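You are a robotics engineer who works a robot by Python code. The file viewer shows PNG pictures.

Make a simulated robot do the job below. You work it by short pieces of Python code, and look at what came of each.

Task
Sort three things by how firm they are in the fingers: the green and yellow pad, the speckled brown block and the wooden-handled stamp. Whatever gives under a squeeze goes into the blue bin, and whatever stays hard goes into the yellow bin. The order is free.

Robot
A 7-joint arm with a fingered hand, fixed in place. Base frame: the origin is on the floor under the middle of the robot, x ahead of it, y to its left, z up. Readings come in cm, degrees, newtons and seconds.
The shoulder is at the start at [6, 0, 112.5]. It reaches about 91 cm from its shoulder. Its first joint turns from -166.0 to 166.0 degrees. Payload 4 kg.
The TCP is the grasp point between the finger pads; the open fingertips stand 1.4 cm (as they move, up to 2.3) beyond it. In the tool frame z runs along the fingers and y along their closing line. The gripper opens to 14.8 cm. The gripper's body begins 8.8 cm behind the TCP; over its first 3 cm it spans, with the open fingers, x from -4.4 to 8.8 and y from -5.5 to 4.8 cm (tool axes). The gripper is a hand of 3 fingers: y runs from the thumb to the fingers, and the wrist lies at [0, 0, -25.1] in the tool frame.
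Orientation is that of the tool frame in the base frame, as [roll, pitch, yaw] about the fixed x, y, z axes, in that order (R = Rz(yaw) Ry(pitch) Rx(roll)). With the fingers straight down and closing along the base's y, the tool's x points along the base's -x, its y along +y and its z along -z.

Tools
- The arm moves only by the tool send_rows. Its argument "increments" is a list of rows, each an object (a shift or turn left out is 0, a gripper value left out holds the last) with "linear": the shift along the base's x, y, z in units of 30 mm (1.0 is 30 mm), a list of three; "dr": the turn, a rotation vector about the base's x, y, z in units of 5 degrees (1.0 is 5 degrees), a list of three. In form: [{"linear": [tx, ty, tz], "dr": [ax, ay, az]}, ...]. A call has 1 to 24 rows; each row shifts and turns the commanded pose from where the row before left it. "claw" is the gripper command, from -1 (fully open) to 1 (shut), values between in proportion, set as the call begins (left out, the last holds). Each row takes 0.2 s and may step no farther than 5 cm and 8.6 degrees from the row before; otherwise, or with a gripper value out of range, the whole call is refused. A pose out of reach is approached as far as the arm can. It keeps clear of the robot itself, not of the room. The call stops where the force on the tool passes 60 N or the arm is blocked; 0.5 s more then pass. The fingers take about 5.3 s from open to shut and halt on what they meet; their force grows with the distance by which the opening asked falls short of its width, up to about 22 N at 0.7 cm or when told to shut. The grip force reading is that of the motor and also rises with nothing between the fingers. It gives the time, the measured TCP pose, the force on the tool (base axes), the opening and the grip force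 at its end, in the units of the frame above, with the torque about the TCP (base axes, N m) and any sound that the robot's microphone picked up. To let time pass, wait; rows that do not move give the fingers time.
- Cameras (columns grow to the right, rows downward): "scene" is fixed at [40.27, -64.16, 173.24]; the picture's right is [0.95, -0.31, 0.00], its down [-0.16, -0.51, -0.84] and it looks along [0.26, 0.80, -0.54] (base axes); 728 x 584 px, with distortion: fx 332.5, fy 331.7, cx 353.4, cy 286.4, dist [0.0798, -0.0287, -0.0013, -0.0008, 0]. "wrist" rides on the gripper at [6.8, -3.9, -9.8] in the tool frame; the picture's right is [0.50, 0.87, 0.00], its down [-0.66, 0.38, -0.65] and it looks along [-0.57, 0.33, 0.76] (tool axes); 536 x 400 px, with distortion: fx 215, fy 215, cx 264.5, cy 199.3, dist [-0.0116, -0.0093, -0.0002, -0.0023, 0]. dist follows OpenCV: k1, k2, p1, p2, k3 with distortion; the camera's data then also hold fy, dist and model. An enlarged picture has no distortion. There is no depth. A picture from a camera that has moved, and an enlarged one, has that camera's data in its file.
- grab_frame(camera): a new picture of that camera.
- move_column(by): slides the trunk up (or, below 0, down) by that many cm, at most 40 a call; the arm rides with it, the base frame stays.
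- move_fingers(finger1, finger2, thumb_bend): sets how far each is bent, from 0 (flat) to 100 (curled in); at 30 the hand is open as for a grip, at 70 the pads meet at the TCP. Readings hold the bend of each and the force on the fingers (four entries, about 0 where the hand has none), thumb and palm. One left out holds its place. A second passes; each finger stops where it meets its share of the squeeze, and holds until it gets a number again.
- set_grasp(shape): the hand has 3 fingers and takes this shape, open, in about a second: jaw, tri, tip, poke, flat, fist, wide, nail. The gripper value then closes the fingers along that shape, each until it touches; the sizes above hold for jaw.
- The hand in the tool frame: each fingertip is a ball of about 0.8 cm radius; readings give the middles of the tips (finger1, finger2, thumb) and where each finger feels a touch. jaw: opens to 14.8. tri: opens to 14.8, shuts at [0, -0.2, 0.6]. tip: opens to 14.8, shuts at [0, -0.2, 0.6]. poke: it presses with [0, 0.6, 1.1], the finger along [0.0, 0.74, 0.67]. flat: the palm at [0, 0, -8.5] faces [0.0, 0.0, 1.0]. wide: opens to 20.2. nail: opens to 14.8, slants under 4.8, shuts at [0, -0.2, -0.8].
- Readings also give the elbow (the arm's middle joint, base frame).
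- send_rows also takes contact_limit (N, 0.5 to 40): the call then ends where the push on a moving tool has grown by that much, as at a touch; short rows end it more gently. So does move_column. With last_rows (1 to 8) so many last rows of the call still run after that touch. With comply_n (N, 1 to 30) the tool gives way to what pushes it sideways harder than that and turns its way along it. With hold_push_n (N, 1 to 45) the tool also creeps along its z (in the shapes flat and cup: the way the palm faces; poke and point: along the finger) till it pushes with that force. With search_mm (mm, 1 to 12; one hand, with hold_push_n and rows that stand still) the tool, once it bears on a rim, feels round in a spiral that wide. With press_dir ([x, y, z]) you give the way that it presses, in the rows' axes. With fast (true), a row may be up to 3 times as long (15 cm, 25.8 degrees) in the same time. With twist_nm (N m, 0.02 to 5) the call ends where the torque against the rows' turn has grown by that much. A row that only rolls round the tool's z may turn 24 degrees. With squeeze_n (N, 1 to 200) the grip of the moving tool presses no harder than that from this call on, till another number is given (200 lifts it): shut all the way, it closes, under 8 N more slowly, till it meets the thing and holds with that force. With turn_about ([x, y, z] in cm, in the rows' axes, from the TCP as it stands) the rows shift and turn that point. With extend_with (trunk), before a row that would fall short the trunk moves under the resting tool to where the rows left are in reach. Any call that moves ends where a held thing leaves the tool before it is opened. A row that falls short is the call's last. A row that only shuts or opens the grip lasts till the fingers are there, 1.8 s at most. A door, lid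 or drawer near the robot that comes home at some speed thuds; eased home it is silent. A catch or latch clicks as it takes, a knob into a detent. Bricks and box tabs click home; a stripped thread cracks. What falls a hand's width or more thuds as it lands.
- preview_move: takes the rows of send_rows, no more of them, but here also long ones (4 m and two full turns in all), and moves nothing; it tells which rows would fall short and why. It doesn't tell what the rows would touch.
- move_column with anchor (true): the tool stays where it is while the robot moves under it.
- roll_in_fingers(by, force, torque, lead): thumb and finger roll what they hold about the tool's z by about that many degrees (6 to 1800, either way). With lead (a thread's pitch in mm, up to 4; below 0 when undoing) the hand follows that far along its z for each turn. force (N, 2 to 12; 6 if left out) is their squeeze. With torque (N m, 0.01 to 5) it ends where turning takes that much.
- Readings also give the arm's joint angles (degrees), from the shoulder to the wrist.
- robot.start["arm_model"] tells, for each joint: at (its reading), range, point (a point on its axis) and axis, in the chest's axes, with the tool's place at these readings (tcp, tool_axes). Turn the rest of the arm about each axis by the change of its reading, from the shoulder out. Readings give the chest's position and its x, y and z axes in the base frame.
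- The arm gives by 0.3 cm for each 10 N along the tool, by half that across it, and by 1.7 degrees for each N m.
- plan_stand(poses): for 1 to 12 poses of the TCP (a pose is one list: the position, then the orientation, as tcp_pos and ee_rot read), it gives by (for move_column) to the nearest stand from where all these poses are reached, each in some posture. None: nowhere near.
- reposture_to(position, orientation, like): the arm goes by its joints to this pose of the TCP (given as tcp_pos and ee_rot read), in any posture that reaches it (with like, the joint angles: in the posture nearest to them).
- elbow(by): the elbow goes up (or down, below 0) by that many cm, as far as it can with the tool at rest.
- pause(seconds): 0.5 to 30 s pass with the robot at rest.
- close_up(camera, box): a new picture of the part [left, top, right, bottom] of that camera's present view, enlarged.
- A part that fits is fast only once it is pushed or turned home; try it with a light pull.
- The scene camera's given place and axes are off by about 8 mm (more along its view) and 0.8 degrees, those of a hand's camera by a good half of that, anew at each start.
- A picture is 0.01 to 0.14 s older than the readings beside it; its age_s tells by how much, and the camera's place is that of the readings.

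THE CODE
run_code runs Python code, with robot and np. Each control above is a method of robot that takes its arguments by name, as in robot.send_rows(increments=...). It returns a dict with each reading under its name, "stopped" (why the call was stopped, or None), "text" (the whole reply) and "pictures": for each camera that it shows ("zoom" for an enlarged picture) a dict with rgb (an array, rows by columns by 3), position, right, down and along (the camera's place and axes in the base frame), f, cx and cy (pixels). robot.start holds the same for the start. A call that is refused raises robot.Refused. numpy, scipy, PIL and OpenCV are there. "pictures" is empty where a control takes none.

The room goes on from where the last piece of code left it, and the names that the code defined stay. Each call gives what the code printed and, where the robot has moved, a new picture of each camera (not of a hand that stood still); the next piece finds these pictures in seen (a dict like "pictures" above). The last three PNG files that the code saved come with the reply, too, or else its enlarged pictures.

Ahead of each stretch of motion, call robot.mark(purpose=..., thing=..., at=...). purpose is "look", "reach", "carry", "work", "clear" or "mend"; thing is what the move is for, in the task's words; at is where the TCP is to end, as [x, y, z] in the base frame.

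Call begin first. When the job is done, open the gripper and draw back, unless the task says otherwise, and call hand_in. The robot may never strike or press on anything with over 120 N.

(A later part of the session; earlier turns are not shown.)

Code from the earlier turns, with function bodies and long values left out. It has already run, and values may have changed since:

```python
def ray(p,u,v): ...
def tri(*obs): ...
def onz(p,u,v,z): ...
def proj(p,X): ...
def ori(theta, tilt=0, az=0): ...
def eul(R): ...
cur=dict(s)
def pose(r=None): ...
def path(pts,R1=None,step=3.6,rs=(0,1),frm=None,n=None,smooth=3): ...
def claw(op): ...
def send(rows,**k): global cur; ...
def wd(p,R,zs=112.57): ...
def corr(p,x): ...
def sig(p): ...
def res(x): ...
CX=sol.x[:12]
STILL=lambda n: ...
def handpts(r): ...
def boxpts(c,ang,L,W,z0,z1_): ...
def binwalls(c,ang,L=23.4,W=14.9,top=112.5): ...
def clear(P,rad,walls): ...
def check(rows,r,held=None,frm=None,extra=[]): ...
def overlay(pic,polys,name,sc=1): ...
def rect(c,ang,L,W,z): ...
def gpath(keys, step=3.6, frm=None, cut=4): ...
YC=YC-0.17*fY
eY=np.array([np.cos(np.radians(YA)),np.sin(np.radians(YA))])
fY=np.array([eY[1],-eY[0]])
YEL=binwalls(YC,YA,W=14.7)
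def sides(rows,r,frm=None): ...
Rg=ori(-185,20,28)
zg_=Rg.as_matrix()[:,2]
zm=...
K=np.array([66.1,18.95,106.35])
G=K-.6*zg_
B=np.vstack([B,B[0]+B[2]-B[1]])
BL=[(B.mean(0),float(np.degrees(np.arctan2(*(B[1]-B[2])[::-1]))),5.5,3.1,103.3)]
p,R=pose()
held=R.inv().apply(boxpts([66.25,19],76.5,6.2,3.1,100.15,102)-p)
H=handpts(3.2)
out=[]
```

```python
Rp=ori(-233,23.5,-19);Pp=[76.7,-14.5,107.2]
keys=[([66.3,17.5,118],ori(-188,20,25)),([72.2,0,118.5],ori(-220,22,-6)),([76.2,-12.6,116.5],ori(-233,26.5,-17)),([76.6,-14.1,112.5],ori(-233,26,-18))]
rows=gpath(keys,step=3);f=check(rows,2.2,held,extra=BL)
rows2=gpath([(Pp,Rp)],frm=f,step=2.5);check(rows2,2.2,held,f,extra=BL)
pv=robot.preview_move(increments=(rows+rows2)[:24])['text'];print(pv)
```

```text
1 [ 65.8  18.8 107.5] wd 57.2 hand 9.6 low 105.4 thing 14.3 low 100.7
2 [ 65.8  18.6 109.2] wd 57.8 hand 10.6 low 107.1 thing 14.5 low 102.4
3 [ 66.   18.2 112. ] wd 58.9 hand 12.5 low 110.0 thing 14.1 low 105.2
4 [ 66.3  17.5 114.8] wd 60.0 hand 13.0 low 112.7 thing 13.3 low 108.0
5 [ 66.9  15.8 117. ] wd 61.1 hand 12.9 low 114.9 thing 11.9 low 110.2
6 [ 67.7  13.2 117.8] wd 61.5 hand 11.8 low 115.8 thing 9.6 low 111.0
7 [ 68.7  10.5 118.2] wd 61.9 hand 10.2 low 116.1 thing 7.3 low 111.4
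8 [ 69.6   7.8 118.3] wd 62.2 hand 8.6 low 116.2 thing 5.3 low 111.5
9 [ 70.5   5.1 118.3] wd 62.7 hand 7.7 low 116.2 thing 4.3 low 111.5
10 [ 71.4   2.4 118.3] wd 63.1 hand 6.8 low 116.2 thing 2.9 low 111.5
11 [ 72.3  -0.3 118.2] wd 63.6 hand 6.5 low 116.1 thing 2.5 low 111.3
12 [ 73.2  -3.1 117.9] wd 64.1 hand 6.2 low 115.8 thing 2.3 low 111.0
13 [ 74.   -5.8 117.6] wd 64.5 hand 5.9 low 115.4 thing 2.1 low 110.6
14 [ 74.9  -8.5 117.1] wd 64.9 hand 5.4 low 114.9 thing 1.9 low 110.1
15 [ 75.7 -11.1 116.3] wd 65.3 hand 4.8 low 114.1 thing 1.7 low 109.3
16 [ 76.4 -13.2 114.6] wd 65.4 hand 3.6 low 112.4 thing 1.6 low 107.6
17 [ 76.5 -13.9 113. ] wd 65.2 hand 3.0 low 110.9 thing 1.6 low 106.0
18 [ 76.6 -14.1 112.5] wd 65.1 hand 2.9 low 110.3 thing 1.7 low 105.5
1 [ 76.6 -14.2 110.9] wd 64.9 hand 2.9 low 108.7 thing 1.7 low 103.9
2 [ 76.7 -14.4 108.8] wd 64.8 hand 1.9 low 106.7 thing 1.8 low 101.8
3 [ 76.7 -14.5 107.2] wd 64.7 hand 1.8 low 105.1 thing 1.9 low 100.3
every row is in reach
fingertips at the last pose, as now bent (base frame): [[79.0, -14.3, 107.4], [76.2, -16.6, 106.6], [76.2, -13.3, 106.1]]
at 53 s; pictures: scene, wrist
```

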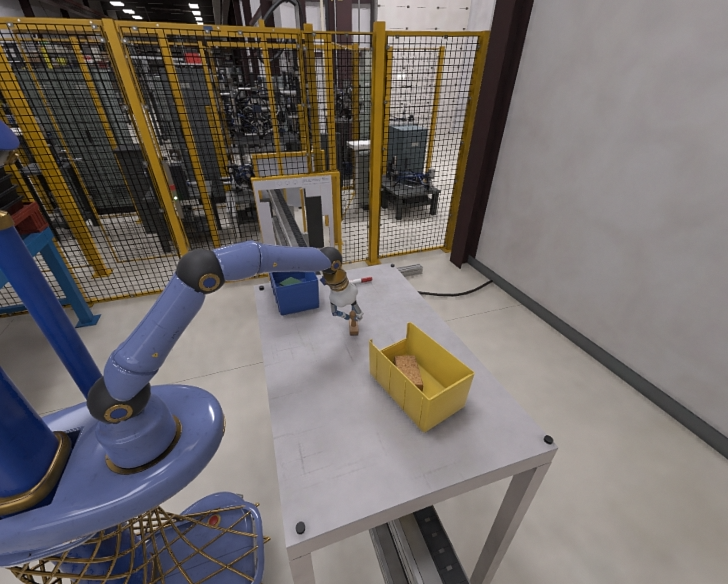

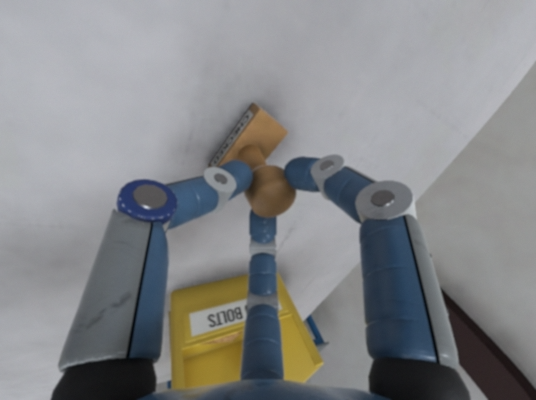

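```python
keys=[([66,17.5,118],ori(-188,20,25)),([71.5,0,118.7],ori(-220,22,-6)),([75.4,-12.4,116.3],ori(-233,26.5,-17)),([76.2,-14.2,112.5],ori(-233,26,-18))]
robot.mark(purpose='carry',thing='wooden-handled stamp',at=Pp)
send(gpath(keys,step=3))
zo=robot.close_up(camera='scene',box=[360,310,480,435])['pictures']['zoom']
```

```text
t: 57.3
tcp_pos: [76.3, -14.1, 112.34]
ee_rot: [158.4, -14.6, 40.1]
force: [-0.8, 0.1, -0.1]
moment: [0.01, 0.02, -0.01]
opening: 2.38
gripper_force: 13.1
shape: jaw
bend: [63.0, 63.0, 65.0]
finger forces: [11.6, 11.0, 0.0, 0.1, 10.0, 0.0]
fingertips: [[1.84, 1.08, 0.48], [-1.87, 0.92, 0.54], [0.01, -1.55, 0.55]]
touch: [[1.35, 0.95, 0.44], [-1.38, 0.93, 0.6], [-0.02, -1.14, 0.71]]
joint angles: [9.0, 51.2, -4.2, 37.7, 0.5, 65.5, 41.8]
elbow: [34.31, -4.6, 130.49]
joints allow a turn about the tool's z of: [140.0, -220.0]
trunk travel left (down, up): [-56.0, 3.0]
chest position: [0.04, -0.05, 112.57]
chest axes: [[1.0, 0.0, -0.0003], [0.0, 1.0, 0.0], [0.0003, 0.0, 1.0]]
at 57 s; pictures: scene, wrist, 158_zoom.png
```

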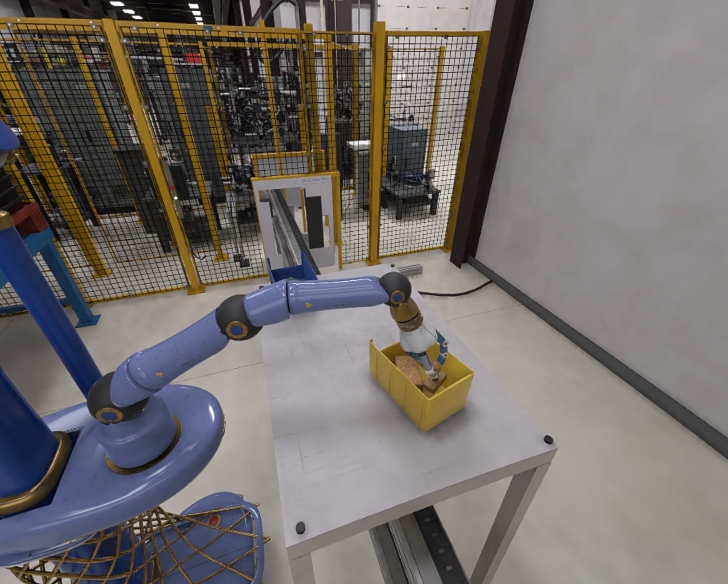

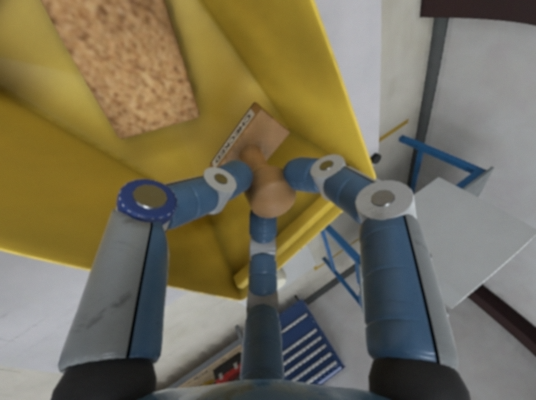

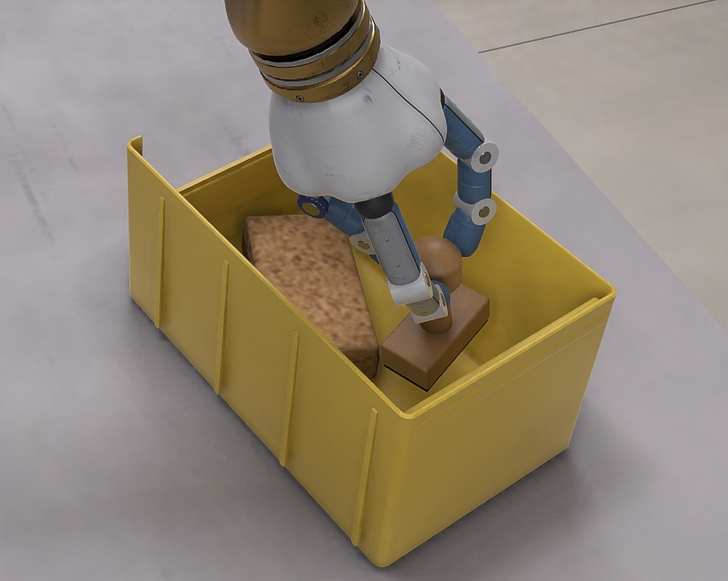

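```python
rows=gpath([([76.6,-14.5,107.4],ori(-233,23,-19))],step=2)+[{'linear':[0,0,-.07]} for _ in range(3)]
send(rows,contact_limit=2.5)
zo=robot.close_up(camera='scene',box=[360,310,480,435])['pictures']['zoom']
```

```text
t: 60.4
tcp_pos: [76.66, -14.74, 107.4]
ee_rot: [160.4, -12.4, 38.8]
force: [0.2, 0.7, -0.1]
moment: [-0.01, -0.05, -0.01]
opening: 2.46
gripper_force: 14.6
shape: jaw
bend: [63.0, 63.0, 65.0]
finger forces: [13.5, 13.9, 0.0, 0.0, 11.5, 0.0]
fingertips: [[1.84, 1.08, 0.48], [-1.84, 1.09, 0.44], [0.01, -1.55, 0.55]]
touch: [[1.3, 0.98, 0.51], [-1.4, 0.83, 0.68], [-0.03, -1.08, 0.58]]
joint angles: [8.8, 55.8, -4.7, 37.0, 0.2, 64.4, 42.6]
elbow: [35.43, -4.84, 128.49]
joints allow a turn about the tool's z of: [140.0, -220.0]
trunk travel left (down, up): [-56.0, 3.0]
chest position: [0.02, -0.05, 112.57]
chest axes: [[1.0, 0.0, -0.0001], [0.0, 1.0, 0.0], [0.0001, 0.0, 1.0]]
stopped in row 6: the force on the tool changed by as much as was asked; the commanded pose now lies on the row's line, as far along as the tool got
at 60 s; pictures: scene, wrist, 161_zoom.png
```

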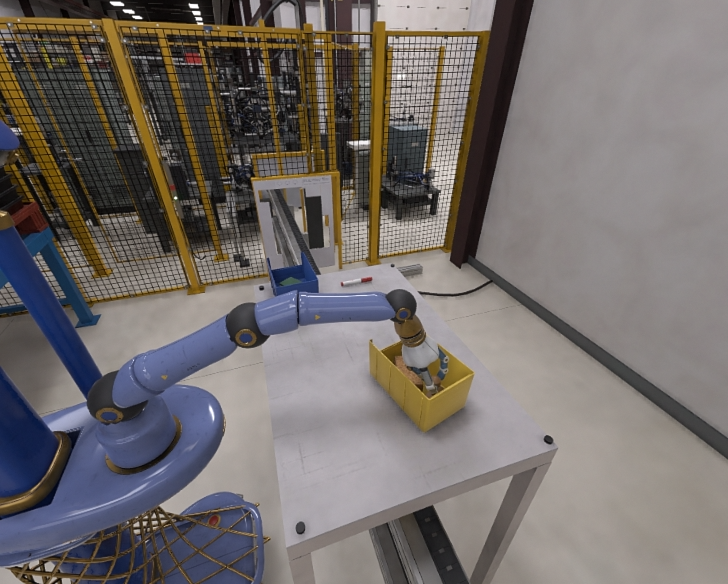

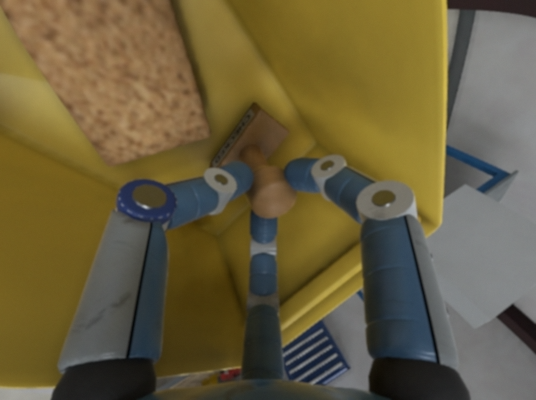

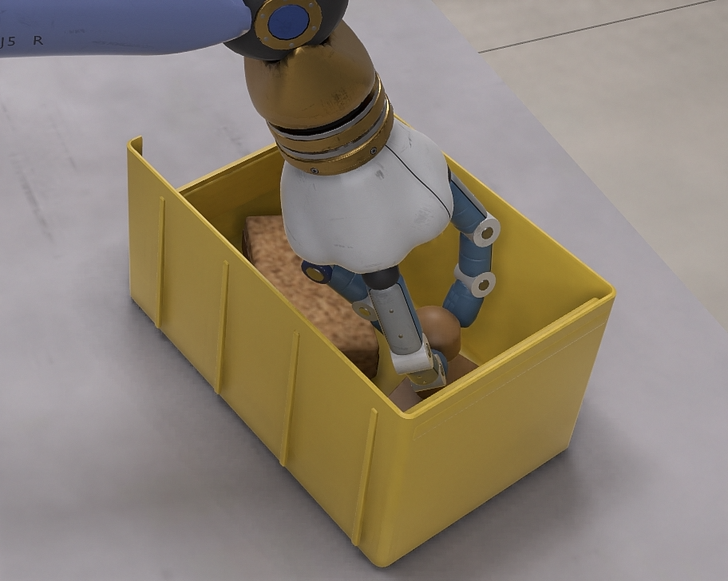

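```python
robot.mark(purpose='clear',thing='wooden-handled stamp',at=[56,-3,128])
send(STILL(2),claw=claw(5.2),squeeze_n=200)
keysA=[([76,-13.9,111.5],ori(-233,24,-19)),([73.8,-11.5,118.5],ori(-233,25,-16))]
rowsA=gpath(keysA,step=2.5);f=sides(STILL(1)+rowsA,3.5)
keysB=[([68,-8,125],ori(-230,24,-12)),([56,-3,128],ori(-225,15,-5))]
check(gpath(keysB,frm=f),8.2,frm=f)
print(robot.preview_move(increments=rowsA+gpath(keysB,frm=f))['text'])
```

```text
t: 62.0
tcp_pos: [76.66, -14.73, 107.41]
ee_rot: [160.4, -12.4, 38.8]
force: [-0.3, 0.0, 0.0]
mean force: [0.15, -0.01, -0.03]
moment: [-0.01, 0.03, 0.01]
opening: 5.16
gripper_force: 0.1
shape: jaw
bend: [56.0, 56.0, 56.0]
finger forces: [0.0, 0.0, 0.0, 0.0, 0.0, 0.0]
fingertips: [[3.02, 1.75, 0.57], [-2.9, 1.73, 0.59], [-0.02, -3.39, 0.62]]
joint angles: [8.8, 55.8, -4.7, 37.0, 0.2, 64.4, 42.6]
elbow: [35.43, -4.84, 128.49]
joints allow a turn about the tool's z of: [140.0, -220.0]
trunk travel left (down, up): [-56.0, 3.0]
chest position: [0.03, -0.05, 112.57]
chest axes: [[1.0, 0.0, -0.0001], [0.0, 1.0, 0.0], [0.0001, 0.0, 1.0]]
[ 76.7 -14.7 107.4] 65.0 [1.4, 1.3, 1.0, 9.2]
[ 76.6 -14.6 108.1] 65.0 [1.3, 1.6, 1.2, 9.2]
[ 76.2 -14.2 110.1] 65.0 [1.9, 2.1, 2.1, 9.6]
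[ 75.7 -13.6 112.1] 64.9 [2.9, 2.4, 3.2, 10.3]
[ 75.2 -13.  114.1] 64.9 [3.8, 3.5, 4.1, 11.1]
[ 74.6 -12.4 116. ] 64.9 [4.5, 5.0, 5.4, 11.8]
[ 74.  -11.7 117.9] 64.9 [5.4, 6.8, 7.1, 12.4]
[ 73.8 -11.5 118.5] 64.9 [5.7, 7.4, 7.7, 12.6]
1 [ 73.2 -11.1 119.2] wd 64.7 hand 3.7 low 115.1
2 [ 71.3 -10.  121.3] wd 64.0 hand 4.9 low 117.2
3 [ 68.8  -8.6 123.5] wd 63.2 hand 7.0 low 119.5
4 [ 66.   -7.2 125.1] wd 62.3 hand 9.3 low 121.3
5 [ 62.9  -5.9 126.2] wd 61.2 hand 11.9 low 122.6
6 [ 59.7  -4.5 127.1] wd 60.1 hand 14.9 low 123.7
7 [ 56.9  -3.4 127.8] wd 59.2 hand 15.9 low 124.6
8 [ 56.  -3. 128.] wd 58.9 hand 16.1 low 124.9
every row is in reach
fingertips at the last pose, as now bent (base frame): [[59.3, -1.9, 128.3], [55.2, -6.1, 127.3], [53.8, -0.4, 126.8]]
at 62 s; pictures: scene, wrist
```

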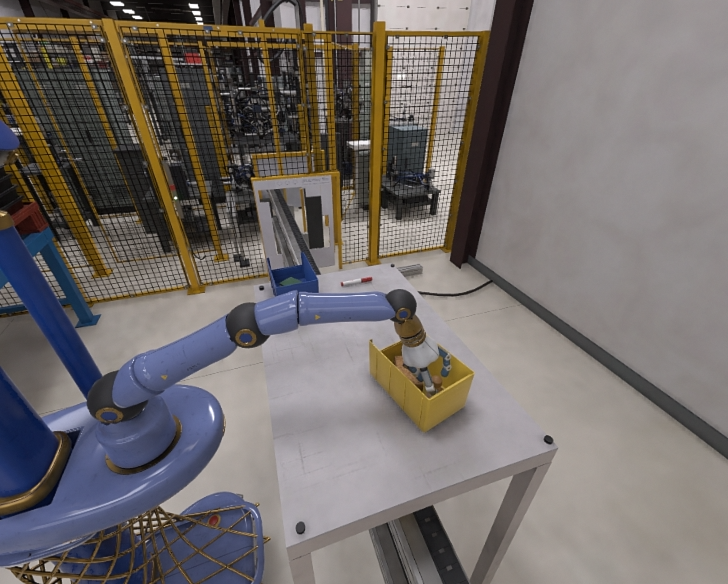

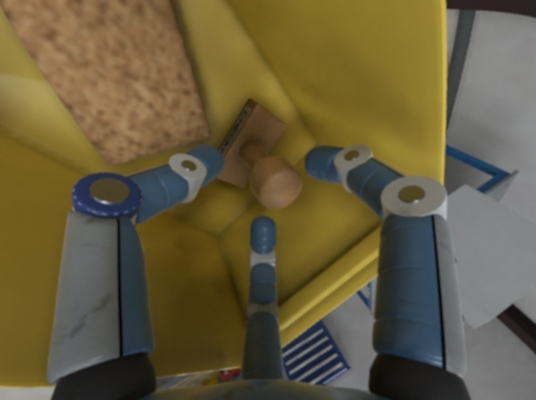

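```python
send(gpath([([76.2,-14.3,111],ori(-233,24,-19)),([73.8,-11.5,118.5],ori(-233,25,-16))],step=2.5))
if cur['stopped'] is None: send(gpath(keysB,step=3),claw=-1)
robot.close_up(camera='scene',box=[250,250,390,362]);robot.close_up(camera='scene',box=[350,310,500,440]);None
```

```text
t: 63.8
tcp_pos: [73.8, -11.36, 118.59]
ee_rot: [159.6, -14.8, 39.5]
force: [1.0, 0.1, 0.1]
moment: [0.02, -0.02, 0.0]
opening: 5.15
gripper_force: 0.0
shape: jaw
bend: [56.0, 56.0, 56.0]
finger forces: [0.1, 0.1, 0.0, 0.1, 0.1, 0.1]
fingertips: [[3.02, 1.75, 0.57], [-2.9, 1.73, 0.59], [-0.02, -3.39, 0.62]]
joint angles: [6.8, 45.9, -4.6, 36.5, 0.5, 72.9, 43.8]
elbow: [32.42, -3.56, 133.03]
joints allow a turn about the tool's z of: [130.0, -220.0]
trunk travel left (down, up): [-56.0, 3.0]
chest position: [0.02, -0.05, 112.57]
chest axes: [[1.0, 0.0, 0.0], [0.0, 1.0, 0.0], [0.0, 0.0, 1.0]]
t: 66.3
tcp_pos: [55.8, -2.92, 128.03]
ee_rot: [168.6, -9.5, 46.2]
force: [-0.3, -0.3, 0.6]
moment: [0.02, -0.01, -0.01]
opening: 14.78
gripper_force: 0.0
shape: jaw
bend: [30.0, 30.0, 30.0]
finger forces: [0.0, 0.1, 0.0, 0.1, 0.0, 0.0]
fingertips: [[7.05, 4.09, 0.51], [-7.08, 4.06, 0.63], [0.04, -8.22, 0.56]]
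joint angles: [1.5, 14.5, -2.2, 67.6, 0.4, 83.0, 41.1]
elbow: [17.93, -0.43, 144.24]
joints allow a turn about the tool's z of: [130.0, -220.0]
trunk travel left (down, up): [-56.0, 3.0]
chest position: [0.01, -0.04, 112.57]
chest axes: [[1.0, 0.0, 0.0001], [0.0, 1.0, -0.0001], [-0.0001, 0.0001, 1.0]]
at 66 s; pictures: scene, wrist, 168_zoom.png, 169_zoom.png
```

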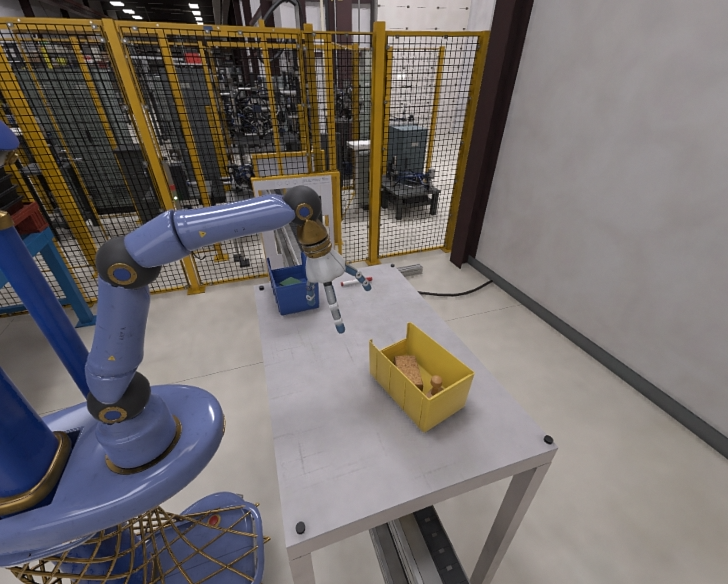

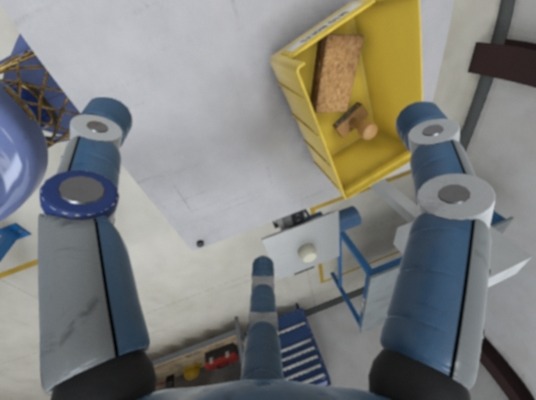

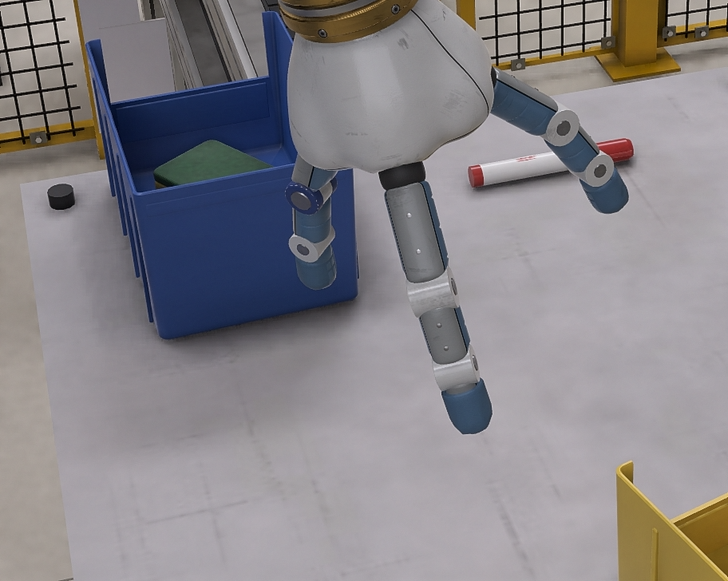

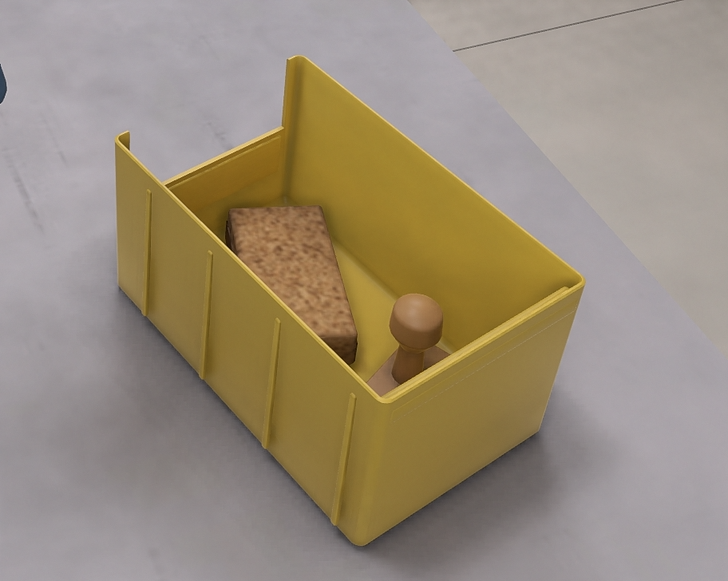

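Request:
hand_in()

```text
Handed in.
```

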